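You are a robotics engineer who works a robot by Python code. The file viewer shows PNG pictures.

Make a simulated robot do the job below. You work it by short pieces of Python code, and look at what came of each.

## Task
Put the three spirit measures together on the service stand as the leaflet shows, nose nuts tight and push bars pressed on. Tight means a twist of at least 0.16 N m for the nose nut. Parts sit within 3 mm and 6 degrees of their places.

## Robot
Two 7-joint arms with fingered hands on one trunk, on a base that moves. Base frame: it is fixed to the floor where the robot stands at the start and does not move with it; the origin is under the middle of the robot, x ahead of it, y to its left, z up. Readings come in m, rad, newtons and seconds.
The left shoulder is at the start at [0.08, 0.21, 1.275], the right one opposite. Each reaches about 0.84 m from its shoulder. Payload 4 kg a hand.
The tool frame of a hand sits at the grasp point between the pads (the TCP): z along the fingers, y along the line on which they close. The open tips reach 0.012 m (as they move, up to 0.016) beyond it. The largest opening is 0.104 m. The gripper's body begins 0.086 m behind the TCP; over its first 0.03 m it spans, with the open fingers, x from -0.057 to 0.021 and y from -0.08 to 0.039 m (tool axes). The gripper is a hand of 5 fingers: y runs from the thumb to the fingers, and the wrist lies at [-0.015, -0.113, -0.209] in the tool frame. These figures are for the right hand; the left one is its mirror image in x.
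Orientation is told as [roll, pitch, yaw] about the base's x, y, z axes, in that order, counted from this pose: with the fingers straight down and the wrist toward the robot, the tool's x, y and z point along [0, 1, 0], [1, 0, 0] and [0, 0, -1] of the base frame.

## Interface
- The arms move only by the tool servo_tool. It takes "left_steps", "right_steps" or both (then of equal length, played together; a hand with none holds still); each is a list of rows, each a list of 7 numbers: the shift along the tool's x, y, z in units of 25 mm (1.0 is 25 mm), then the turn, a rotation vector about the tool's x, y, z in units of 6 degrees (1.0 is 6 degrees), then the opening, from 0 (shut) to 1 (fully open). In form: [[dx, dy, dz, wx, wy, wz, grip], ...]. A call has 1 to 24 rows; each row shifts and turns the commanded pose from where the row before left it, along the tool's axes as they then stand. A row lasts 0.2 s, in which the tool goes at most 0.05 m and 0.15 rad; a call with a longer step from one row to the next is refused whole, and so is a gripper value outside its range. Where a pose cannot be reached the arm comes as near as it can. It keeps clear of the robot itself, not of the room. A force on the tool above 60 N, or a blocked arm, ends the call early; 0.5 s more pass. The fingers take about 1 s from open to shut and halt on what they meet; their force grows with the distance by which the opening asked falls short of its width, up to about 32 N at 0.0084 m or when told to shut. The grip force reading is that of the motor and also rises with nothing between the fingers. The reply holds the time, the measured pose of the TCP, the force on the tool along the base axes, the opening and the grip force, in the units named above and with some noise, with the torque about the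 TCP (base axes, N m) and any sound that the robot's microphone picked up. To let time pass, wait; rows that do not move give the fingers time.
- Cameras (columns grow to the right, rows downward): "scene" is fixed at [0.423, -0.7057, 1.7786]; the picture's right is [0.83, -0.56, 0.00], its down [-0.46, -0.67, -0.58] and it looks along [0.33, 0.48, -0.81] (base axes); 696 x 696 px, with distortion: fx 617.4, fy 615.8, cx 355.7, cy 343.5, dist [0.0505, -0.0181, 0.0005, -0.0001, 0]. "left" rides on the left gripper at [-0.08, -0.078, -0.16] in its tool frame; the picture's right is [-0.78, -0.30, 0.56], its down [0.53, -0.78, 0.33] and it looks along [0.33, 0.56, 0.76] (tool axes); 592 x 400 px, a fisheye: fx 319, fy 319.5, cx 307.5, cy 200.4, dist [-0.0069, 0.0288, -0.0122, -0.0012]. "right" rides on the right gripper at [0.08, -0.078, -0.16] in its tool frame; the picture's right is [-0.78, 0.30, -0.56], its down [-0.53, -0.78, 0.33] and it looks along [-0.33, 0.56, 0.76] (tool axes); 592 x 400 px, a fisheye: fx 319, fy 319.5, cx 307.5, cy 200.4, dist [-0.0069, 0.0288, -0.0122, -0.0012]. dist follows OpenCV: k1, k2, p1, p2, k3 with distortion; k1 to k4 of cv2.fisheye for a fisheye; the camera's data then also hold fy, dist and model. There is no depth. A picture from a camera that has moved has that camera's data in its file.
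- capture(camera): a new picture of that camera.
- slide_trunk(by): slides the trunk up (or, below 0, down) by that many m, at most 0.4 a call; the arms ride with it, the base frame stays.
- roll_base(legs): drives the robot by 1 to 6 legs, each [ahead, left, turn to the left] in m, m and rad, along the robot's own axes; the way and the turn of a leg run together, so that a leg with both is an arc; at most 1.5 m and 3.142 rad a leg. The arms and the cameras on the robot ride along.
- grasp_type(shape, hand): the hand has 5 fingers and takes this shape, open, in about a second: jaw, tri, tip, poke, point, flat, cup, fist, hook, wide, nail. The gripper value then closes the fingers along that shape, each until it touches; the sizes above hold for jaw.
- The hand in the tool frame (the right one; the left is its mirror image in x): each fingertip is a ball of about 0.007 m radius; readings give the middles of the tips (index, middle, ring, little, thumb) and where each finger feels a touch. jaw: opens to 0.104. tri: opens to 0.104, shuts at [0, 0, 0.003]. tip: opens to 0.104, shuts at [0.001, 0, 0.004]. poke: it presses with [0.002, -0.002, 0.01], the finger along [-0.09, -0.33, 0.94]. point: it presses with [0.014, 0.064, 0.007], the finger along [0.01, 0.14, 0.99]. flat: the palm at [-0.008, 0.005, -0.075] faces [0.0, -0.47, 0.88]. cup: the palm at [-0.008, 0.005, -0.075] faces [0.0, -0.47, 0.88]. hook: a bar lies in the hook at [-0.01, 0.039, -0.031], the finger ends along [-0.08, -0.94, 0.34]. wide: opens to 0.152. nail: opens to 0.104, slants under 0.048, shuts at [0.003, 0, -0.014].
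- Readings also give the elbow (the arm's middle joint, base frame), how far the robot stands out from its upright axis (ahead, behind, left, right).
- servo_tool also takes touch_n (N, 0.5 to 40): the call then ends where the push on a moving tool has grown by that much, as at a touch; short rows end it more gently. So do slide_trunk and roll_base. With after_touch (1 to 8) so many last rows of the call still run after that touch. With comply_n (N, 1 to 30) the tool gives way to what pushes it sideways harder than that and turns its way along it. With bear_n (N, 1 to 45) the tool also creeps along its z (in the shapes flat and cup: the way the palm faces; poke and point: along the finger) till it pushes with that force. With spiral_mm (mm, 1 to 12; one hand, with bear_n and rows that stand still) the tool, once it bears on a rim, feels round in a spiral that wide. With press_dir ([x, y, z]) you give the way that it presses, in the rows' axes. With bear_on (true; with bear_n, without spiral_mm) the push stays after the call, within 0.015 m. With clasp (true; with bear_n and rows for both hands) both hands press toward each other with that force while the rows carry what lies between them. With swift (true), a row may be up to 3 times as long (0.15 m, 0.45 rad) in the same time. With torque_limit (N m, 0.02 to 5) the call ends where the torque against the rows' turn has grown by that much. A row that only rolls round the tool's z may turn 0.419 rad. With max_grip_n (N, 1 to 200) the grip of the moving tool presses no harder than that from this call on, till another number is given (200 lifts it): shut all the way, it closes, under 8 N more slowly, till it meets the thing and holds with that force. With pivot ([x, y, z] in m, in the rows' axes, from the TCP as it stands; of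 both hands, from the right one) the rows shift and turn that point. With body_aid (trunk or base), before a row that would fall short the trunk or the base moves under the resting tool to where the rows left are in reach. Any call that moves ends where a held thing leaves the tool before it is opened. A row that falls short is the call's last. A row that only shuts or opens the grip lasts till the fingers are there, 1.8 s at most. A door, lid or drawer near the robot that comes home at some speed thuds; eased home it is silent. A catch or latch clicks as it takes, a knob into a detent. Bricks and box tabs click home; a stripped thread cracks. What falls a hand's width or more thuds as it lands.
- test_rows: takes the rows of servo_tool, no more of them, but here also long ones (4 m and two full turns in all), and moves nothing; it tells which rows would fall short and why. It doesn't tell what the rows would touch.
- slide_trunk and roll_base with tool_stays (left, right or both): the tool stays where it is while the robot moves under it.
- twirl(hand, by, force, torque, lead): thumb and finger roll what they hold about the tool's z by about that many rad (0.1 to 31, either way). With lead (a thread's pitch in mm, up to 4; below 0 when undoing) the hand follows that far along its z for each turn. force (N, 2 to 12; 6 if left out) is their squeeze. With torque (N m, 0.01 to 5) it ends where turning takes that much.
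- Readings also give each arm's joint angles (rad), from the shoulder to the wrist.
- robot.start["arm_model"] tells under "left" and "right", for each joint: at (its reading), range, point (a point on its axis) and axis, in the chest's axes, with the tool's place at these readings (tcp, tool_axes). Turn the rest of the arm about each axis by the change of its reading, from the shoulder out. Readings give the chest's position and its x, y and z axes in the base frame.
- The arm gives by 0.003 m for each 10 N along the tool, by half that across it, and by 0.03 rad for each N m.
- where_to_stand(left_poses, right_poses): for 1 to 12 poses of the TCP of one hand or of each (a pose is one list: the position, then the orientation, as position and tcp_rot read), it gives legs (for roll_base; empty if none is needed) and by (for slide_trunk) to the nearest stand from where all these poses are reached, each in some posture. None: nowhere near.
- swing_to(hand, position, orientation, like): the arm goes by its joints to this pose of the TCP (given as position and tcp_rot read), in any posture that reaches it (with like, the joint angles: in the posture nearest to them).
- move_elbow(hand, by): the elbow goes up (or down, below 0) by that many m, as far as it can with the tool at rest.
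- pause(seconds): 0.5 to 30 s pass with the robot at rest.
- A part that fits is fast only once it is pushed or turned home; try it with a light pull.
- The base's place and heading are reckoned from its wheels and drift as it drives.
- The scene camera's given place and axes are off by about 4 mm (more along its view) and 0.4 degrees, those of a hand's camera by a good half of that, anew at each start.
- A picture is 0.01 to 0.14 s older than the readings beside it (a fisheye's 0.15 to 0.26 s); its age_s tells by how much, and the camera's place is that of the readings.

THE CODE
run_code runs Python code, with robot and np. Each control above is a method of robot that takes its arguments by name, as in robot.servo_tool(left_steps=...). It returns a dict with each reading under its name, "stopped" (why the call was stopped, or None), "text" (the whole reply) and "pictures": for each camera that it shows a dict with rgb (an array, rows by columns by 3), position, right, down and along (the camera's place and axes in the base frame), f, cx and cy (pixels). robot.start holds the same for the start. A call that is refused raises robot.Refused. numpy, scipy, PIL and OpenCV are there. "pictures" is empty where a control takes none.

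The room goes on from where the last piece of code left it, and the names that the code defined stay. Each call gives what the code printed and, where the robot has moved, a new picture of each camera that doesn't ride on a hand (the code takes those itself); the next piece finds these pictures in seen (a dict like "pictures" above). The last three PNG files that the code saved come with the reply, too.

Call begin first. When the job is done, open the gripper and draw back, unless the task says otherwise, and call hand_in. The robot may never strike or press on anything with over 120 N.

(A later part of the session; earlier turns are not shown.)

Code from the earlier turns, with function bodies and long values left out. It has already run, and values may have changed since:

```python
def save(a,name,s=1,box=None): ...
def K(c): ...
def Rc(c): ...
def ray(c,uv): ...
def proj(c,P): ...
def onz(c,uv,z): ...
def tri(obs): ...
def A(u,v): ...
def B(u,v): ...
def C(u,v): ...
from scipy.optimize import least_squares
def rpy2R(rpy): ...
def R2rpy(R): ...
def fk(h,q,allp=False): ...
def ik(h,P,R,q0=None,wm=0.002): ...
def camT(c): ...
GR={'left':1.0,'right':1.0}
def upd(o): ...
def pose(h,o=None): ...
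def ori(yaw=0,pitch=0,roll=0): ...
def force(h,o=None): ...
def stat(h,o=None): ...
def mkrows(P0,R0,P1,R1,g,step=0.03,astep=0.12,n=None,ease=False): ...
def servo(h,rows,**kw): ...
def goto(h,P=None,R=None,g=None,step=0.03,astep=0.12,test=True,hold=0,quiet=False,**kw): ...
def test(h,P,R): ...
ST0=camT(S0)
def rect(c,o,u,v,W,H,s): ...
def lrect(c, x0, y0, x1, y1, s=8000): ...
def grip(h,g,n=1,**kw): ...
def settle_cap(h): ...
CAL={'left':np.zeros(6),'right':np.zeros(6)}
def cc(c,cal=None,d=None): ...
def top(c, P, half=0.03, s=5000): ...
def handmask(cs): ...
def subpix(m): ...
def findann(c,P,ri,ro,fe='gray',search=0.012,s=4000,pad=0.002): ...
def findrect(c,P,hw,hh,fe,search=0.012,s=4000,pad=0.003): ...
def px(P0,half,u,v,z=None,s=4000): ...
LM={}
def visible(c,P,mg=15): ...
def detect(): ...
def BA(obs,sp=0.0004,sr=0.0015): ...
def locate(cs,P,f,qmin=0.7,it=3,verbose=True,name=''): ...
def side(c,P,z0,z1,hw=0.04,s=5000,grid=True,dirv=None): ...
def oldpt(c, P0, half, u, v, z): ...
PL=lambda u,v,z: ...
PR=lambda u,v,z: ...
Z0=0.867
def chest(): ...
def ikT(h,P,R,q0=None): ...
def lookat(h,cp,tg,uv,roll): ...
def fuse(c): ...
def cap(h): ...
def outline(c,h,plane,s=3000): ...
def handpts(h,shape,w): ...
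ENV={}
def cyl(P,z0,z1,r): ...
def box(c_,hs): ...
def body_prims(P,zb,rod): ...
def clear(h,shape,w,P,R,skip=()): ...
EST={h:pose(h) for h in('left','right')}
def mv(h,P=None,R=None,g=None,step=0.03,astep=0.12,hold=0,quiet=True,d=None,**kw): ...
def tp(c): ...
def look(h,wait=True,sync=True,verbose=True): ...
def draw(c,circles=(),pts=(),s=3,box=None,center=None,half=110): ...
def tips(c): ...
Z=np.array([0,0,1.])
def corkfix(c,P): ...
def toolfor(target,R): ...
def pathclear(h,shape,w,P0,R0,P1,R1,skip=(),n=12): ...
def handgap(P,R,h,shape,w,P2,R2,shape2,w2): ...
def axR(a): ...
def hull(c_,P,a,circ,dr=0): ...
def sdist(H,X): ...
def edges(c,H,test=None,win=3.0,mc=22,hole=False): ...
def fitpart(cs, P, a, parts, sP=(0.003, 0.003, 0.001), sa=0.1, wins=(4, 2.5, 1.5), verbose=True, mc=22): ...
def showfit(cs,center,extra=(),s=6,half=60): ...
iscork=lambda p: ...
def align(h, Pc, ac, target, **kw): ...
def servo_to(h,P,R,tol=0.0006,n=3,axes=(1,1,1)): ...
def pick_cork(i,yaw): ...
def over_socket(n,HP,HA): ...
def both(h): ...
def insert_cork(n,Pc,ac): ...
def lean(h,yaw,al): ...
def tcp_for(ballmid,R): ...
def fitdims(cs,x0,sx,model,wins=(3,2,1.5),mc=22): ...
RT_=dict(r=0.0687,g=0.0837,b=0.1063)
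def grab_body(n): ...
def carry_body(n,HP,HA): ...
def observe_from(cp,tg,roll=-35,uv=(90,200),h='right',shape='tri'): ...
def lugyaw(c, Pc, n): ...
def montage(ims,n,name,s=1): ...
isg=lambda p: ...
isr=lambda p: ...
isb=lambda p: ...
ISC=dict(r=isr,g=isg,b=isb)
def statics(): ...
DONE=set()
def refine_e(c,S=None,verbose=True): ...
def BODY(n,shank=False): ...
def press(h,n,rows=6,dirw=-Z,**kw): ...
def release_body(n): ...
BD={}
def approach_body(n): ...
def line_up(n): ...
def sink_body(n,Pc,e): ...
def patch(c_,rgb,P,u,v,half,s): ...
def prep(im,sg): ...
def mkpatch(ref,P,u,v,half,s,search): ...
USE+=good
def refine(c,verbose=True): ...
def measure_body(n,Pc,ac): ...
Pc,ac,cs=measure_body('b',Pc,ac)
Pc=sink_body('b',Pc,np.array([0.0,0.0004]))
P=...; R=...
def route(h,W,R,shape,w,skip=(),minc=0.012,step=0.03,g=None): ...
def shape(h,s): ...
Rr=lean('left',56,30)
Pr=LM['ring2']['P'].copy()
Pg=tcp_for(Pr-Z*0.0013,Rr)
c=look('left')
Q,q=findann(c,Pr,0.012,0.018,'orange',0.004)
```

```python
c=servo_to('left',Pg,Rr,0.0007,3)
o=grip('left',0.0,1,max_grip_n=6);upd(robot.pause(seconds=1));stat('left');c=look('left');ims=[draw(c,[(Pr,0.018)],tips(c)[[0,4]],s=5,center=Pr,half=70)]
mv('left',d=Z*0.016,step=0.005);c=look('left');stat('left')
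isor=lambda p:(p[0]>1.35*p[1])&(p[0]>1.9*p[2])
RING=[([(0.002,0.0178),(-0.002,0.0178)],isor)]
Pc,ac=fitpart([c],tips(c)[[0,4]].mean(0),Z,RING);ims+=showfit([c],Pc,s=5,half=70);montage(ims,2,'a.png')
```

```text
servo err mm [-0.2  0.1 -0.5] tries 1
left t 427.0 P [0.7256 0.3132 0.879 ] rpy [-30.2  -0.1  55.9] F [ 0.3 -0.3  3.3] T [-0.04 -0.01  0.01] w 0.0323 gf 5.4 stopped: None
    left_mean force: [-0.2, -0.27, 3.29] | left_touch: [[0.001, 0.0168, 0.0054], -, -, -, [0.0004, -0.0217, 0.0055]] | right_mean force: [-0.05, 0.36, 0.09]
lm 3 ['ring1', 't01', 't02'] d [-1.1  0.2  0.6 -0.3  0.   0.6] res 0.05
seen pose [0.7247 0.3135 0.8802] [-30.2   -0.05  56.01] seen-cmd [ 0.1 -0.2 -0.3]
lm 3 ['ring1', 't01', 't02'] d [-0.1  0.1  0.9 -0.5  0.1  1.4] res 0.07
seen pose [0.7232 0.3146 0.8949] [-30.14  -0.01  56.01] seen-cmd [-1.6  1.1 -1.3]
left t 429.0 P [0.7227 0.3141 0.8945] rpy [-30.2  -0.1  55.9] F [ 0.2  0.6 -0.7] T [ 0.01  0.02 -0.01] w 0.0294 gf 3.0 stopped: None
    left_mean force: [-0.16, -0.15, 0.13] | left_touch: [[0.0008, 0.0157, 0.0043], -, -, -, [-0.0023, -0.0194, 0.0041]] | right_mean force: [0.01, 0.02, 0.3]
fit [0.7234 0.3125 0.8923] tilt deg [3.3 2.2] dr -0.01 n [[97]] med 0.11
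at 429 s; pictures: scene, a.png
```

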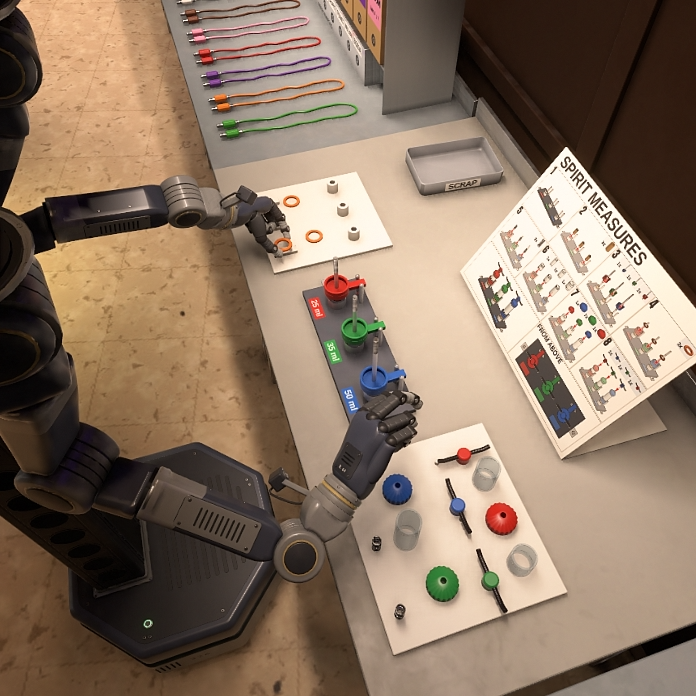

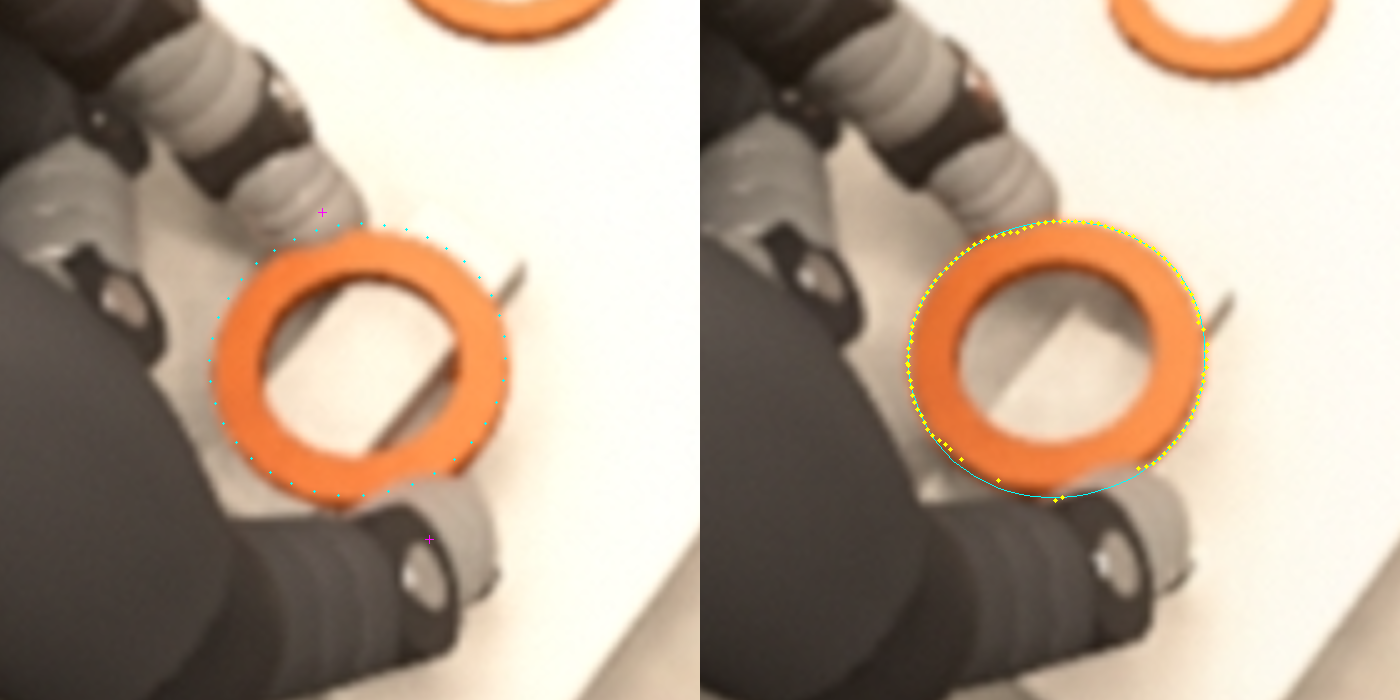

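```python
Pt,Rt=tp(c);HP=Rt.T@(Pc-Pt);HA=Rt.T@ac;del ENV['ring2']
def over_rod(h,n,R,HP,dz):
    P,a=BD[n];return P+a*RT_[n]+Z*dz-R@HP
mv('left',d=Z*0.04,step=0.015)
route('left',[[0.69,0.28,1.05],[0.69,-0.057,1.05],over_rod('left','b',Rr,HP,0.016)],Rr,'tip',0.03,minc=0.008,step=0.025)
cs=both('left');stat('left');Pt,Rt=EST['left'];Pc,ac=fitpart(cs,Pt+Rt@HP,Rt@HA,RING)
top_=BD['b'][0]+BD['b'][1]*RT_['b'];print(top_)
montage(showfit(cs,Pc,[(top_,0.0037,(255,0,0))],s=6,half=60),2,'a.png')
```

```text
route [(0.0505, 'ridges'), (0.0751, 'bodyb'), (0.0142, 'bodyb')]
left t 431.6 P [0.6905 0.2787 1.0467] rpy [-30.   -0.1  56.1] F [ 0.1 -0.1  0.4] T [-0.01 -0.04  0.  ] w 0.016 gf 0.0 stopped: stopped in row 5 (left hand): the held thing left the tool; the commanded pose is now the measured one
    left joints allow a turn about the tool's z of: [1.222, -0.698] | heard: thud | stopped in row 5 (left hand): the held thing left the tool; the commanded pose is now the measured one
    meas-cmd [ 0.5 -1.3 -3.3] 0.09
Traceback (most recent call last):
  File "code63", line 6, in <module>
    route('left',[[0.69,0.28,1.05],[0.69,-0.057,1.05],over_rod('left','b',Rr,HP,0.016)],Rr,'tip',0.03,minc=0.008,step=0.025)
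    ~~~~~^^^^^^^^^^^^^^^^^^^^^^^^^^^^^^^^^^^^^^^^^^^^^^^^^^^^^^^^^^^^^^^^^^^^^^^^^^^^^^^^^^^^^^^^^^^^^^^^^^^^^^^^^^^^^^^^^^^
  File "code61", line 8, in route
    if o['stopped']:raise RuntimeError('stopped')
                    ^^^^^^^^^^^^^^^^^^^^^^^^^^^^^
RuntimeError: stopped
at 432 s; pictures: scene
```

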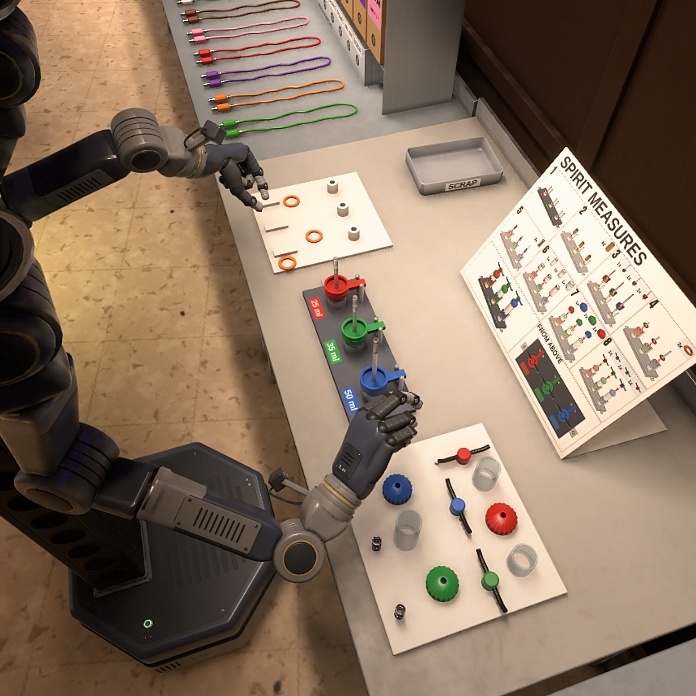

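```python
MISHAP=['ring 1 slipped from tip pinch, fell ~17 cm onto tray edge']
grip('left',0.45,2)
print(onz(ST0,(288,263),0.87))
cs=[]
for P,R in(([0.75,0.33,0.96],ori(0)),([0.74,0.30,0.93],lean('left',30,25)),([0.76,0.33,0.94],ori(0,-35))):
    route('left',[P],R,'tip',0.047);cs.append(look('left'))
P=onz(ST0,(288,263),0.87)+[-0.008,-0.003,0];Pr=locate(cs,P,lambda c,P:findann(c,P,0.012,0.018,'orange',0.012),0.7)
Pc,ac=fitpart(cs,Pr,Z,RING);montage(showfit(cs,Pc,s=5,half=55),3,'a.png')
```

```text
[0.7352 0.2839 0.87  ]
route [(0.0755, 'ridges')]
lm 5 ['l0', 'ring1', 't00', 't01', 't02'] d [-0.3  0.2 -0.3 -0.1  0.1  0.5] res 0.03
seen pose [0.7512 0.3308 0.9599] [ 0.05 -0.37  0.27] seen-cmd [ 1.2  0.8 -0.1]
route [(0.0472, 'ridges')]
lm 11 ['l0', 't00', 't01', 't02'] d [ 0.6  0.2 -0.1  0.2  0.5  0.7] res 0.03
seen pose [0.7404 0.2993 0.9306] [-25.09  -0.05  29.98] seen-cmd [ 0.4 -0.7  0.6]
route [(0.0385, 'ridges')]
lm 8 ['ring1'] d [ 0.1 -0.3  0.1  0.3  0.3 -0.5] res 0.05
seen pose [0.7589 0.3302 0.9406] [  0.23 -34.77  -0.19] seen-cmd [-1.1  0.2  0.6]
 [0.7223 0.2823 0.8703] 2 [0. 0.]
fit [0.7223 0.2823 0.8695] tilt deg [2.8 0.5] dr 0.17 n [[98], [69], [119]] med 0.125
at 441 s; pictures: scene, a.png
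```

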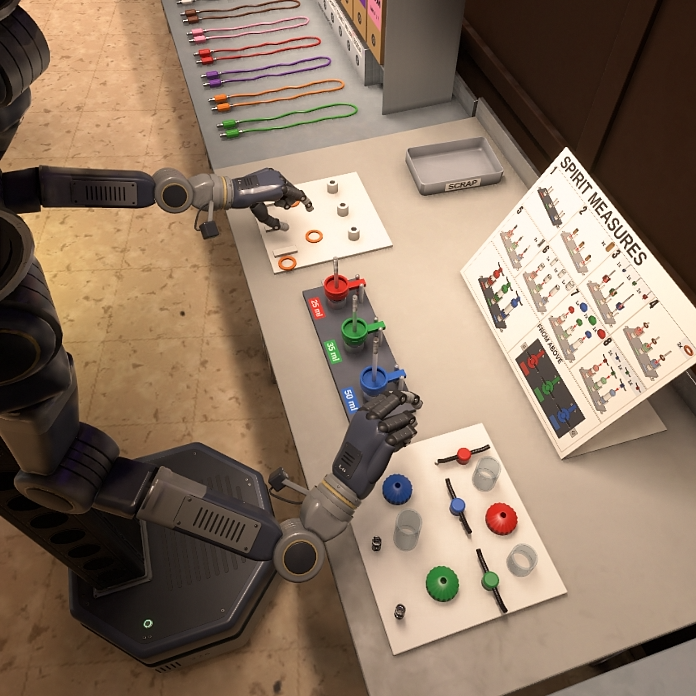

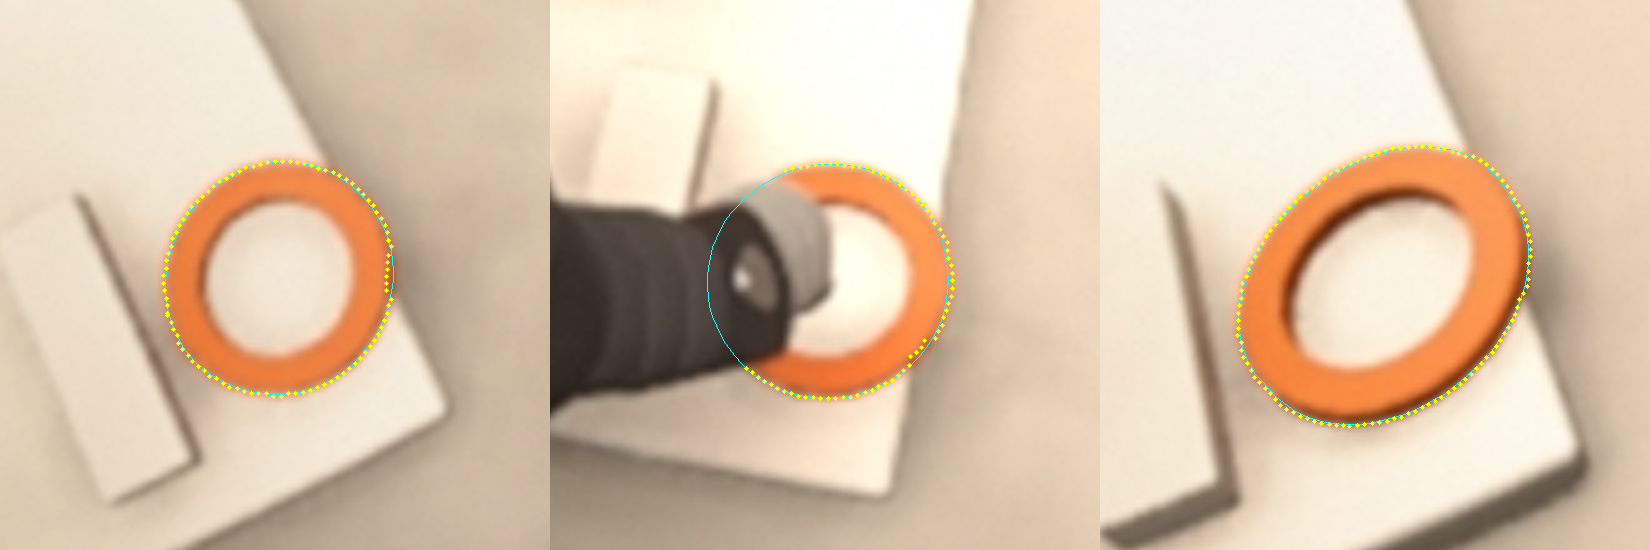

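```python
RG={2:np.array([0.7223,0.2823,0.869]),1:LM['ring1']['P']*[1,1,0]+Z*0.869,0:LM['ring0']['P']*[1,1,0]+Z*0.869}
ENV['ring2']=[cyl(RG[2],Z0,0.871,0.018)]
LM['ring2']['P']=np.array([0.7223,0.2823,0.8703]);USE.append('ring2')
Rn_=ori(56)
route('left',[[RG[1][0],RG[1][1],0.93]],Rn_,'tip',0.047)
shape('left','nail');o=grip('left',0.46,3);print(o['left_grip_width'],o['left_fingertips'])
def nail_pick(i,R,fmax=5):
    t=np.mean([np.mean(np.array(robot.pause(seconds=0.5)['left_fingertips'])[[0,4]],0) for _ in range(2)],0);print('mid',t)
    Pg=RG[i]*[1,1,0]+Z*(Z0+0.007+0.004)-R@np.array([-0.0005,0,-0.014])
    print(clear('left','nail',0.046,Pg+Z*0.004,R,['table']))
    mv('left',Pg+Z*0.015,R,step=0.015);servo_to('left',Pg+Z*0.015,R,0.001,2);mv('left',Pg,R,step=0.005,touch_n=3)
    c=servo_to('left',Pg,R,0.0006,4,axes=(1,1,0.5));ims=[draw(c,[(RG[i],0.018)],tips(c)[[0,4]],s=4,center=RG[i],half=80)]
    if 'ring%d'%i in USE:USE.remove('ring%d'%i)
    press('left',3,8)
    o=servo('left',[[0,0,0,0,0,0,0.0]]*8,max_grip_n=fmax,bear_n=3);EST['left']=pose('left');stat('left');print(o['left_fingertips'])
    c=look('left');ims.append(draw(c,[(RG[i],0.018)],tips(c)[[0,4]],s=4,center=RG[i],half=80))
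    o=mv('left',d=Z*0.016,step=0.008,quiet=False);c=look('left');ims.append(draw(c,[],tips(c)[[0,4]],s=4,center=RG[i]+Z*0.016,half=80));montage(ims,3,'a.png',0.85)
    return c
def holdtest(h,n=4):
    for k in range(n):
        o=upd(robot.pause(seconds=1));print(o[h+'_grip_width'],o[h+'_gripper_force'],o.get(h+'_touch'),o['stopped'])
c=nail_pick(1,Rn_);holdtest('left')
```

```text
route [(0.0396, 'ridges')]
0.0479 [[-0.0011, 0.0306, -0.0141], [0.0088, -0.0039, -0.0469], [0.025, -0.0069, -0.0555], [0.0375, -0.0074, -0.0613], [-0.0007, -0.0319, -0.0136]]
mid [-0.0009 -0.0006 -0.0138]
(np.float64(0.0091), 'ring1', array([ 0.   ,  0.03 , -0.014]))
servo err mm [ 0.5 -0.7 -1.2] tries 1
servo err mm [-0.2 -0.9  0.4] tries 3
left t 456.8 P [0.7926 0.3394 0.863 ] rpy [-0.1 -0.1 55.8] F [-1.   0.3  3.5] T [-0.05  0.07 -0.03] w 0.0473 gf 0.0 stopped: None
    left_mean force: [-0.36, -0.07, 2.59] | left_touch: [-, -, -, -, [0.0019, -0.0261, -0.0061]] | right_mean force: [-0.08, -0.03, 0.15] | left joints allow a turn about the tool's z of: [3.84, -2.094]
left t 459.4 P [0.7928 0.3393 0.8627] rpy [-0.1 -0.2 55.8] F [-0.7 -1.5  3.8] T [0.02 0.02 0.03] w 0.0294 gf 5.4 stopped: None
    left_mean force: [-0.59, 0.43, 3.24] | left_touch: [[-0.0025, 0.0166, -0.0101], -, -, -, [0.0008, -0.018, -0.0082]] | right_mean force: [0.07, -0.14, 0.05] | left joints allow a turn about the tool's z of: [3.84, -2.094]
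[[-0.0024, 0.0216, -0.0141], [0.009, -0.0025, -0.0569], [0.0256, -0.0061, -0.064], [0.0369, -0.0064, -0.0694], [-0.0023, -0.0237, -0.0151]]
no landmarks
seen pose [0.7935 0.3406 0.8626] [-0.1  -0.21 55.83] seen-cmd [ 0.7  1.3 -0.1]
left t 460.8 P [0.7926 0.3407 0.8778] rpy [-0.1 -0.2 55.8] F [-0.6  0.2  0.2] T [0.01 0.   0.  ] w 0.0286 gf 4.7 stopped: None
    left_touch: [[0.0, 0.0173, -0.0083], -, -, -, [0.0017, -0.0181, -0.0076]] | left joints allow a turn about the tool's z of: [3.84, -2.094]
    meas-cmd [-0.9  0.1 -0.8] 0.04
no landmarks
seen pose [0.7925 0.3401 0.8769] [-0.09 -0.12 55.86] seen-cmd [-1.  -0.6 -1.7]
0.0286 5.1 [[-0.0001, 0.0175, -0.0076], None, None, None, [0.0005, -0.0185, -0.0076]] None
0.0286 5.0 [[0.0, 0.0167, -0.0081], None, None, None, [0.0007, -0.0179, -0.0077]] None
0.0286 5.0 [[-0.0003, 0.0164, -0.0075], None, None, None, [0.0011, -0.0186, -0.0072]] None
0.0284 4.4 [[-0.0026, 0.0174, -0.0084], None, None, None, [0.0003, -0.018, -0.0065]] None
at 465 s; pictures: scene, a.png
```

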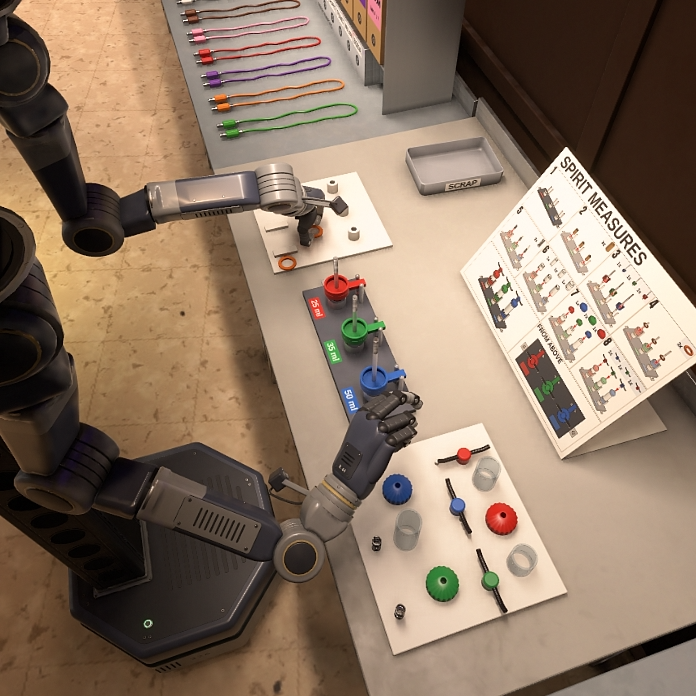

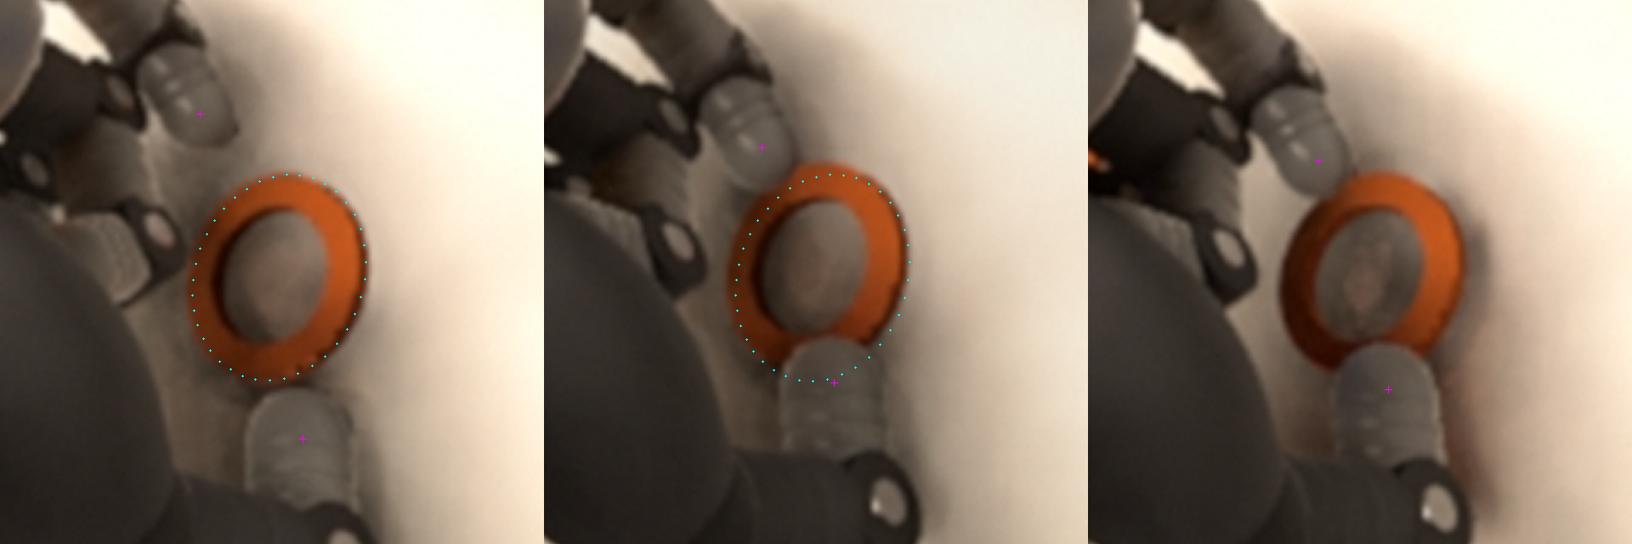

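```python
isor=lambda p:(p[0]>1.5*p[1])&(p[0]>2.2*p[2])&(p[0]>30)
RING=[([(0.0018,0.0179),(-0.0018,0.0179)],isor)]
def ringpose(c,guess=(0,0,-0.007),a=None,verbose=False):
    Pt,Rt=tp(c);Pc,ac=fitpart([c],Pt+Rt@np.array(guess),-Rt[:,2] if a is None else Rt@a,RING,sP=(.003,.003,.002),sa=0.15,wins=(5,3,1.5),verbose=verbose,mc=15);return Rt.T@(Pc-Pt),Rt.T@ac
ims=[]
for k in range(4):
    c=cap('left');hp,ha=ringpose(c);print((hp*1000).round(1),np.degrees(ha[:2]).round(1));ims+=showfit([c],tp(c)[0]+Z*0.007,s=5,half=50)
    holdtest('left',2)
montage(ims,4,'a.png',0.8)
```

```text
[-1.6  0.3 -6. ] [-3.   3.9]
0.0284 4.6 [[-0.0022, 0.0181, -0.0083], None, None, None, [0.0001, -0.0173, -0.0077]] None
0.0284 4.9 [[-0.0024, 0.0166, -0.0079], None, None, None, [-0.0003, -0.0181, -0.0069]] None
[-1.5  0.3 -6. ] [-3.2  3.8]
0.0284 4.4 [[-0.0013, 0.017, -0.008], None, None, None, [0.0007, -0.0184, -0.0071]] None
0.0292 5.4 [[0.0016, 0.0165, -0.0084], None, None, None, [0.0, -0.018, -0.0079]] None
[-1.1  0.2 -6. ] [-4.6  1.2]
0.0292 5.0 [[0.0012, 0.0171, -0.0089], None, None, None, [-0.0001, -0.0178, -0.0084]] None
0.0292 4.9 [[0.0011, 0.0162, -0.0092], None, None, None, [-0.0005, -0.0185, -0.0076]] None
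[-1.1  0.2 -6. ] [-4.6  1.3]
0.0292 4.8 [[0.0011, 0.0164, -0.0087], None, None, None, [-0.0004, -0.0179, -0.0081]] None
0.0292 4.8 [[0.0016, 0.016, -0.0093], None, None, None, [0.0001, -0.0176, -0.0084]] None
at 473 s; pictures: scene, a.png
```

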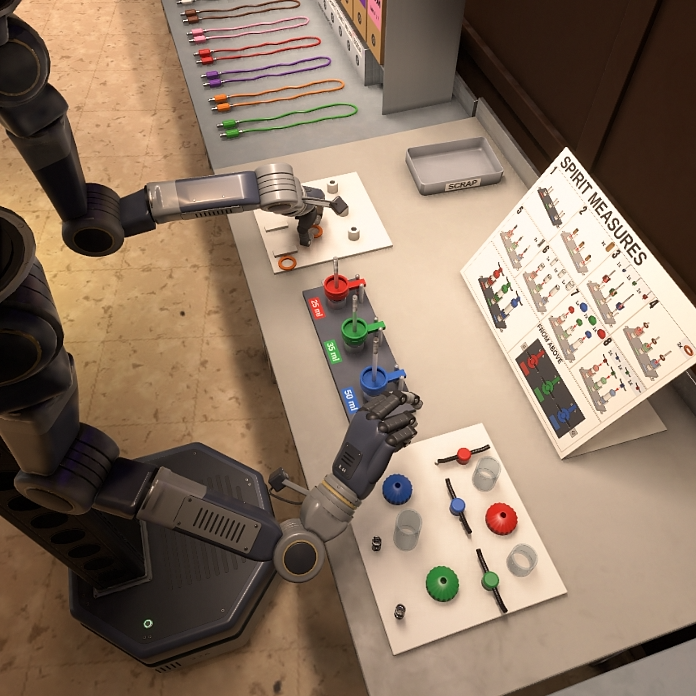

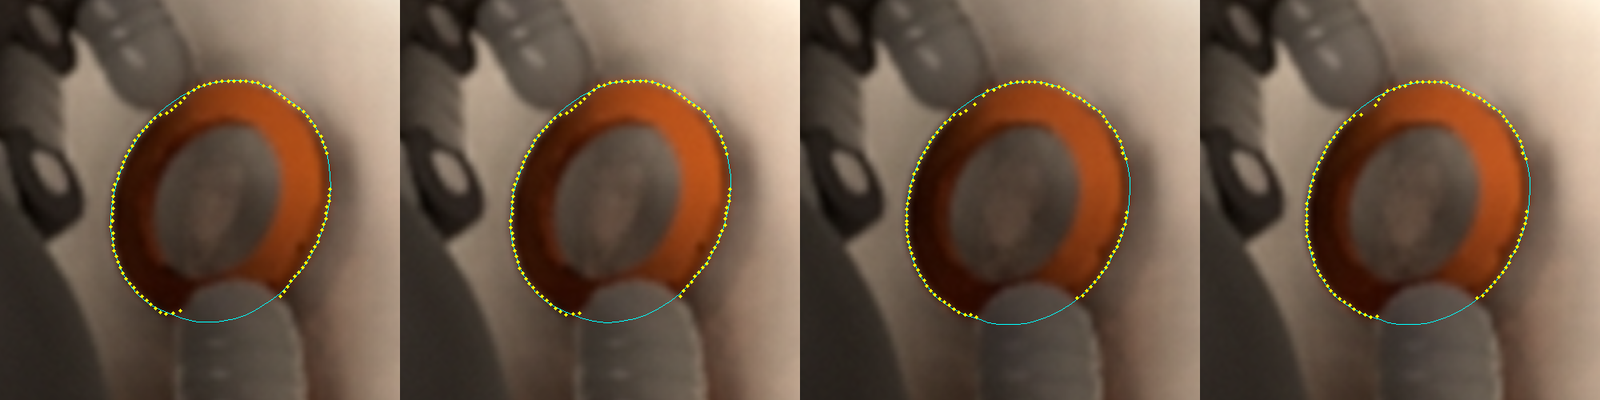

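```python
del ENV['ring1']
for d in([0,0.03,0.005],[-0.02,-0.03,0],[0.02,0,0]): mv('left',d=d,step=0.03)
stat('left');c=look('left');HP,HA=ringpose(c);print(HP*1000,np.degrees(HA[:2]))
for n in 'rgb':
    ENV['rod'+n]=[cyl(BD[n][0]+BD[n][1]*RT_[n]*0.8,0.92,BD[n][0][2]+RT_[n],0.0037)]
    for al in(10,14,18,22,26):
        R=lean('left',56,al);P=BD[n][0]+Z*0.003+np.array([-0.83,0.56,0])*0.001-R@HP
        print(n,al,clear('left','nail',0.03,P,R,['body'+n]),clear('left','nail',0.03,P,R)[:3])
```

```text
left t 475.6 P [0.7937 0.3415 0.8822] rpy [ 0.  -0.1 55.8] F [-0.3  0.2 -0.2] T [-0.01 -0.02 -0.01] w 0.0291 gf 5.0 stopped: None
    left_touch: [[0.0005, 0.0168, -0.0082], -, -, -, [0.0, -0.0185, -0.0082]] | left joints allow a turn about the tool's z of: [3.84, -2.094]
no landmarks
seen pose [0.7932 0.3419 0.883 ] [-0.08 -0.12 55.83] seen-cmd [0.7 1.8 1.1]
[-1.2156  0.5616 -5.9618] [-3.9153  3.3408]
r 10 (np.float64(0.0035), 'rodr', array([ 0.009,  0.   , -0.03 ])) (np.float64(0.0017), 'bodyr', array([ 0.   ,  0.022, -0.014]))
r 14 (np.float64(0.0049), 'rodr', array([ 0.009,  0.   , -0.03 ])) (np.float64(0.0015), 'bodyr', array([ 0.   ,  0.022, -0.014]))
r 18 (np.float64(0.0064), 'rodr', array([ 0.009,  0.   , -0.03 ])) (np.float64(0.0013), 'bodyr', array([ 0.   ,  0.022, -0.014]))
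r 22 (np.float64(0.0077), 'rodr', array([ 0.009,  0.   , -0.03 ])) (np.float64(0.001), 'bodyr', array([ 0.   ,  0.022, -0.014]))
r 26 (np.float64(0.0089), 'rodr', array([ 0.009,  0.   , -0.03 ])) (np.float64(0.0007), 'bodyr', array([ 0.   ,  0.022, -0.014]))
g 10 (np.float64(-0.0035), 'rodg', array([-0.005,  0.003, -0.094])) (np.float64(-0.0035), 'rodg', array([-0.005,  0.003, -0.094]))
g 14 (np.float64(0.0011), 'rodg', array([-0.006,  0.008, -0.092])) (np.float64(0.0011), 'rodg', array([-0.006,  0.008, -0.092]))
g 18 (np.float64(0.0063), 'rodg', array([-0.006,  0.008, -0.092])) (np.float64(0.0013), 'bodyg', array([ 0.   ,  0.022, -0.014]))
g 22 (np.float64(0.0077), 'rodg', array([ 0.009,  0.   , -0.03 ])) (np.float64(0.001), 'bodyg', array([ 0.   ,  0.022, -0.014]))
g 26 (np.float64(0.0089), 'rodg', array([ 0.009,  0.   , -0.03 ])) (np.float64(0.0007), 'bodyg', array([ 0.   ,  0.022, -0.014]))
b 10 (np.float64(-0.0063), 'rodb', array([-0.005,  0.003, -0.094])) (np.float64(-0.0063), 'rodb', array([-0.005,  0.003, -0.094]))
b 14 (np.float64(-0.0003), 'rodb', array([-0.005,  0.003, -0.094])) (np.float64(-0.0003), 'rodb', array([-0.005,  0.003, -0.094]))
b 18 (np.float64(0.0056), 'rodb', array([-0.005,  0.003, -0.094])) (np.float64(0.0013), 'bodyb', array([ 0.   ,  0.022, -0.014]))
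b 22 (np.float64(0.0072), 'rodb', array([ 0.009,  0.   , -0.03 ])) (np.float64(0.001), 'bodyb', array([ 0.   ,  0.022, -0.014]))
b 26 (np.float64(0.0085), 'rodb', array([ 0.009,  0.   , -0.03 ])) (np.float64(0.0007), 'bodyb', array([ 0.   ,  0.022, -0.014]))
at 476 s; pictures: scene
```

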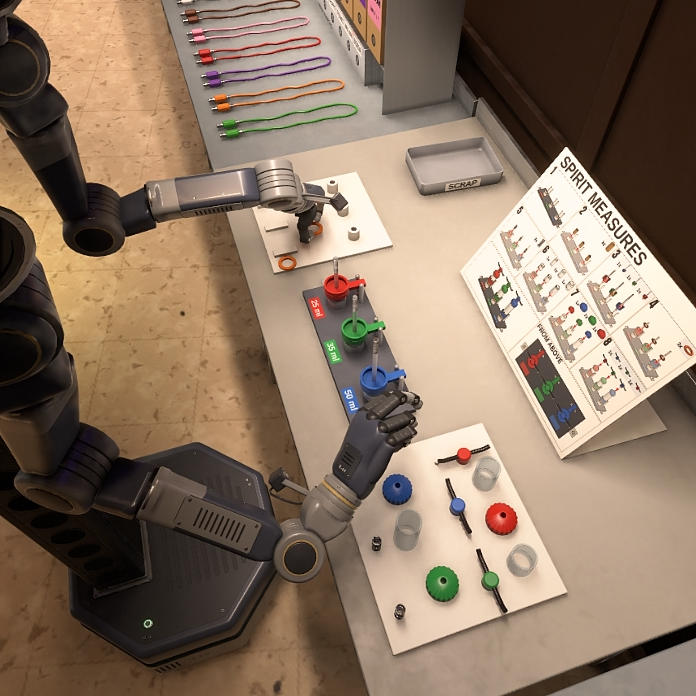

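```python
def ring_world(cs,HP,HA,verbose=True):
    Pt,Rt=EST['left'];return fitpart(cs,Pt+Rt@HP,Rt@HA,RING,sP=(.002,.002,.001),sa=0.1,wins=(4,2.5,1.5),mc=15,verbose=verbose)
LOW=np.array([np.cos(np.radians(146)),np.sin(np.radians(146)),0])
Rp=lean('left',56,12);top_=BD['r'][0]+BD['r'][1]*RT_['r']
mv('left',d=Z*0.02,step=0.01)
route('left',[[0.787,0.26,0.915],[0.787,0.25,1.005],top_+Z*0.014+LOW*0.002-Rp@HP],Rp,'nail',0.03,minc=0.008,step=0.02)
cs=both('left');stat('left');Pc,ac=ring_world(cs[:1],HP,HA);print(top_,[c['nlm'] for c in cs])
save(draw(cs[0],[(top_,0.0037,(255,0,0)),(Pc,0.018,(0,255,255),axR(ac))],s=5,center=Pc,half=80),'a.png');save(cs[1]['rgb'],'b.png',2)
```

```text
route [(0.0412, 'ridges'), (0.0452, 'bodyr'), (0.0182, 'rodr')]
left t 481.8 P [0.7835 0.1509 1.002 ] rpy [-11.9   0.1  56.1] F [-0.7 -0.4 -0.6] T [ 0.02 -0.    0.02] w 0.0291 gf 5.0 stopped: None
    left_mean force: [0.43, -0.01, 0.25] | left_touch: [[0.001, 0.0172, -0.0086], -, -, -, [0.0017, -0.0175, -0.0067]] | right_mean force: [-0.15, -0.26, -0.02]
fit [0.7839 0.1522 1.0081] tilt deg [-4.6  4.5] dr -0.09 n [[85]] med 0.22
[0.786  0.1529 0.9954] [8, 31]
at 482 s; pictures: scene, a.png, b.png
```

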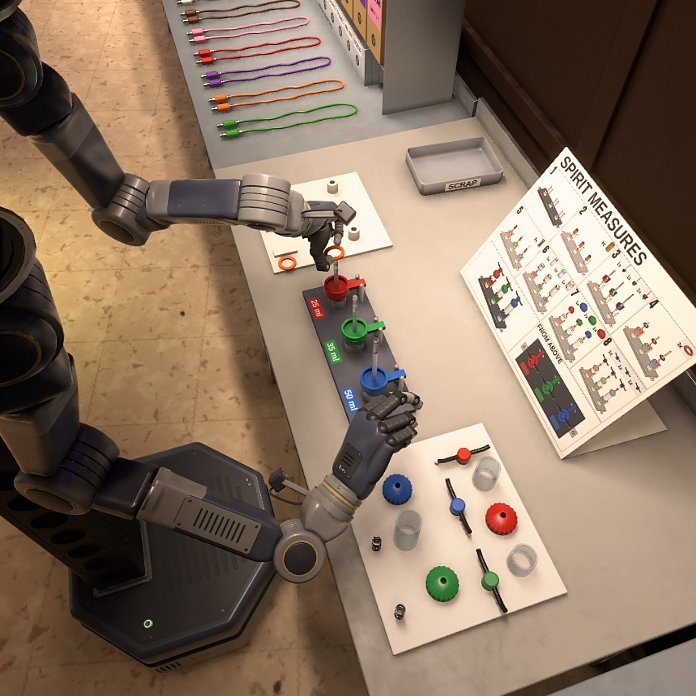

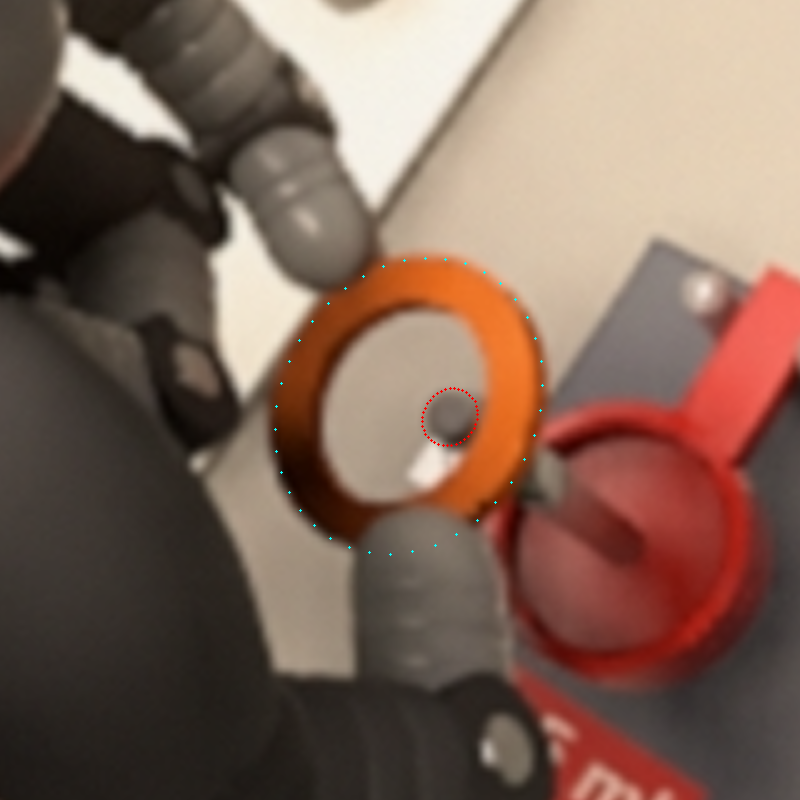

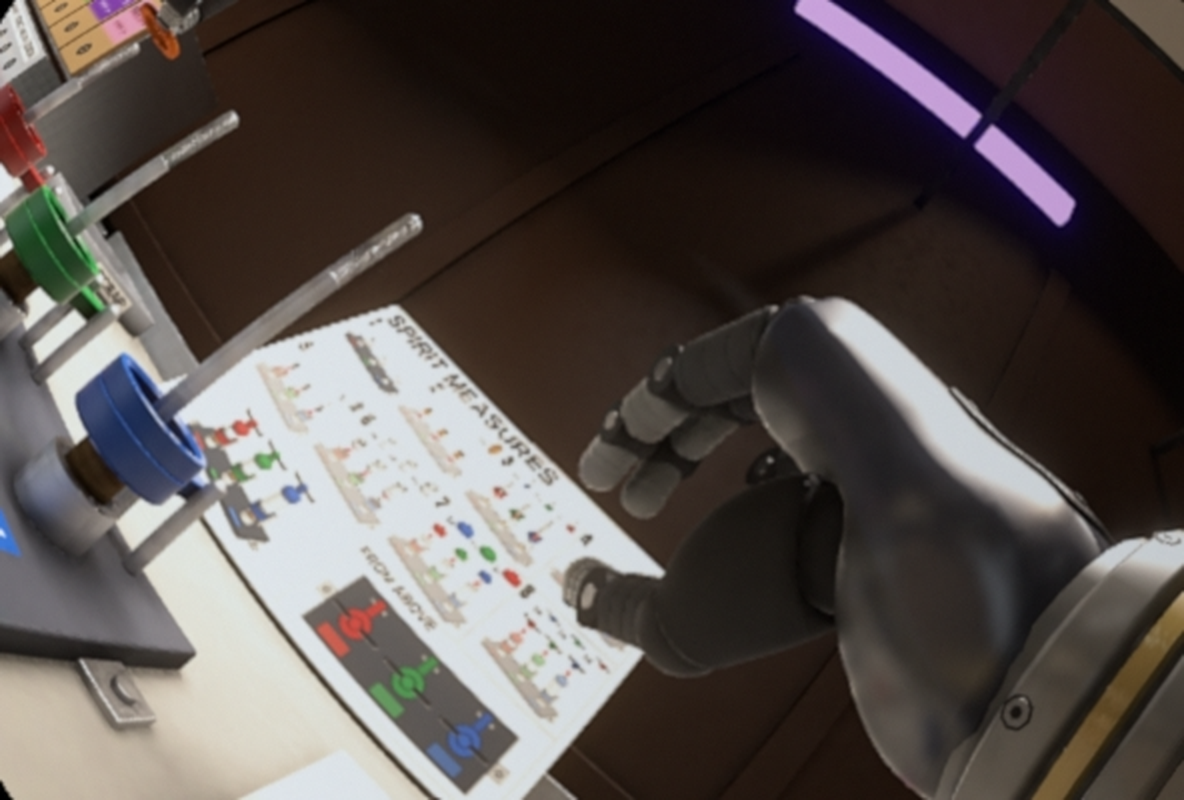

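```python
def thread_ring(n,Rp):
    tgt=BD[n][0]+Z*0.009+LOW*0.001
    top_=BD[n][0]+BD[n][1]*RT_[n]
    o=mv('left',top_-Z*0.01+LOW*0.0025-Rp@HP,Rp,step=0.006,touch_n=2);assert not o['stopped']
    o=mv('left',tgt+Z*0.004+LOW*0.0015-Rp@HP,Rp,step=0.006,touch_n=2);assert not o['stopped']
    cs=both('left');Pc,ac=ring_world(cs[:1],HP,HA)
    mv('left',d=tgt-Pc,step=0.003,touch_n=2)
    cs=both('left');Pc,ac=ring_world(cs[:1],HP,HA);Pb,ab=fitpart(cs[:1],BD[n][0],BD[n][1],[([(0,0.0225),(-0.0197,0.0225)],ISC[n])],sP=(.001,.001,.0002),sa=0.003);print(BD[n][0],(Pc-Pb)*1000)
    montage([draw(cs[0],[(BD[n][0],0.0225,(255,255,0)),(Pc,0.018,(0,255,255),axR(ac))],s=6,center=Pc,half=65),side(cs[1],BD[n][0],0.90,0.97,0.04,10000)],2,'a.png')
    return Pc,ac
Pc,ac=thread_ring('r',Rp)
```

```text
fit [0.7855 0.1538 0.939 ] tilt deg [-2.  4.] dr 0.1 n [[42]] med 0.195
fit [0.7839 0.1555 0.9362] tilt deg [-0.9 11.9] dr 0.03 n [[39]] med 0.26
fit [0.786  0.1529 0.9267] tilt deg [-0.2 -0.2] dr 0.31 n [[76]] med 0.22
[0.7862 0.1531 0.9267] [-2.1932  2.6574  9.5495]
at 487 s; pictures: scene, a.png
```

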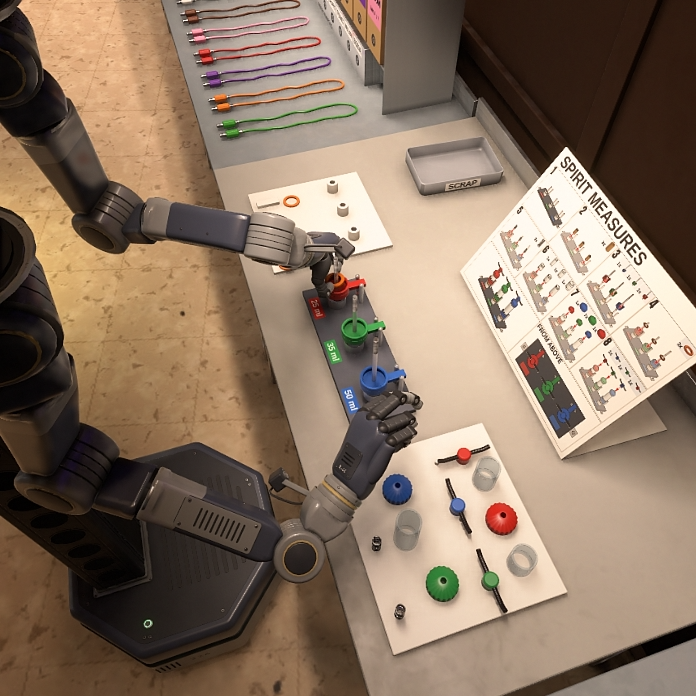

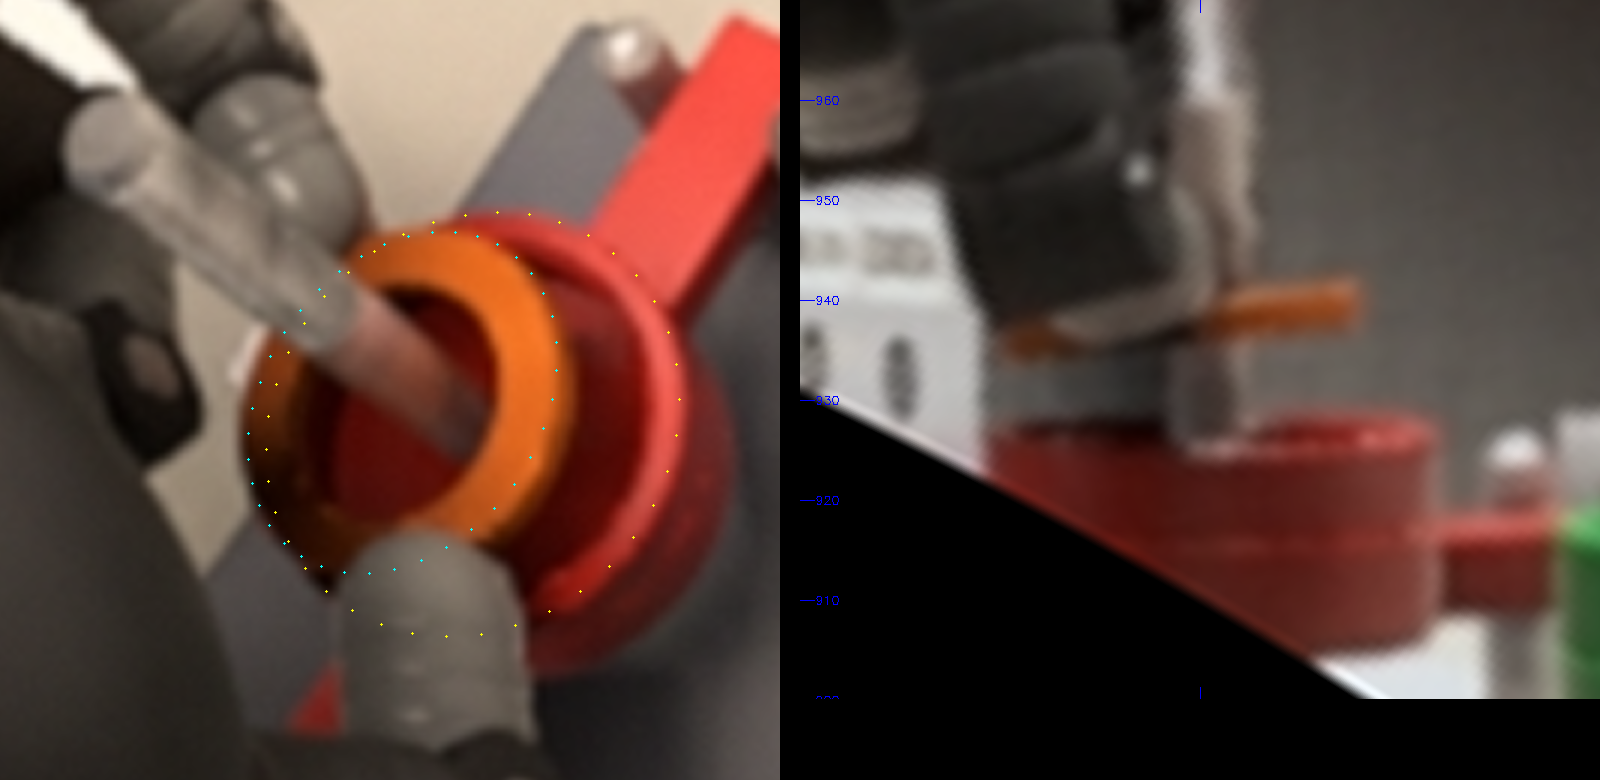

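```python
isor=lambda p:(p[0]>1.45*p[1])&(p[1]>1.3*p[2])&(p[0]>2.3*p[2])&(p[0]>30)
RING=[([(0.0018,0.0179),(-0.0018,0.0179)],isor)]
def cups(): return [(BD[n][0],[(0,0.0226),(-0.0203,0.0226)],ISC[n]) for n in 'rgb']+[(BD[n][0]+BD[n][1]*RT_[n],[(0,0.0037),(-0.035,0.0037)],None) for n in 'rgb']
def refine_e(c,S=None,verbose=True,mg=5):
    S=[s for s in (S or cups()) if visible(c,s[0],mg)];d=c.get('d',np.zeros(6)).copy();d0=d.copy();cal=CAL[c['hand']]
    if not S:return
    for win in(3,1.5):
        X=[edges(c,hull(cc(c,cal,d),P,Z,ci),te,win) for P,ci,te in S]
        f=lambda d:np.concatenate([sdist(hull(cc(c,cal,d),P,Z,ci),xx)/0.7 for (P,ci,te),xx in zip(S,X) if len(xx)]+[(d-d0)/np.r_[[0.0004]*3,[0.0006]*3]])
        d=least_squares(f,d,loss='cauchy',x_scale=1e-3).x
    c['d']=d
    if verbose:print('edge d',(d*1000).round(1),[len(x) for x in X])
def ring2cam(n):
    cs=both('left');refine_e(cs[1],[cups()['rgb'.index(n)]],False,0);Pc,ac=ring_world(cs,HP,HA);Pt,Rt=EST['left'];print('in hand',Rt.T@(Pc-Pt)*1000,'rel',(Pc-BD[n][0])*1000)
    montage([showfit(cs,Pc,[(BD[n][0],0.0225,(255,0,255))],s=6,half=65)[0],side(cs[1],BD[n][0],0.90,0.97,0.04,10000)],2,'a.png');return Pc,ac
HP=HP+np.array([-0.0007,-0.0007,-0.0014])
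Pc,ac=ring2cam('r')
```

```text
fit [0.7839 0.1533 0.9374] tilt deg [-3.3  5. ] dr 0.16 n [[44], [24]] med 0.215
in hand [-2.6682 -0.3479 -6.8483] rel [-2.3552  0.2428 10.679 ]
at 488 s; pictures: scene, a.png
```

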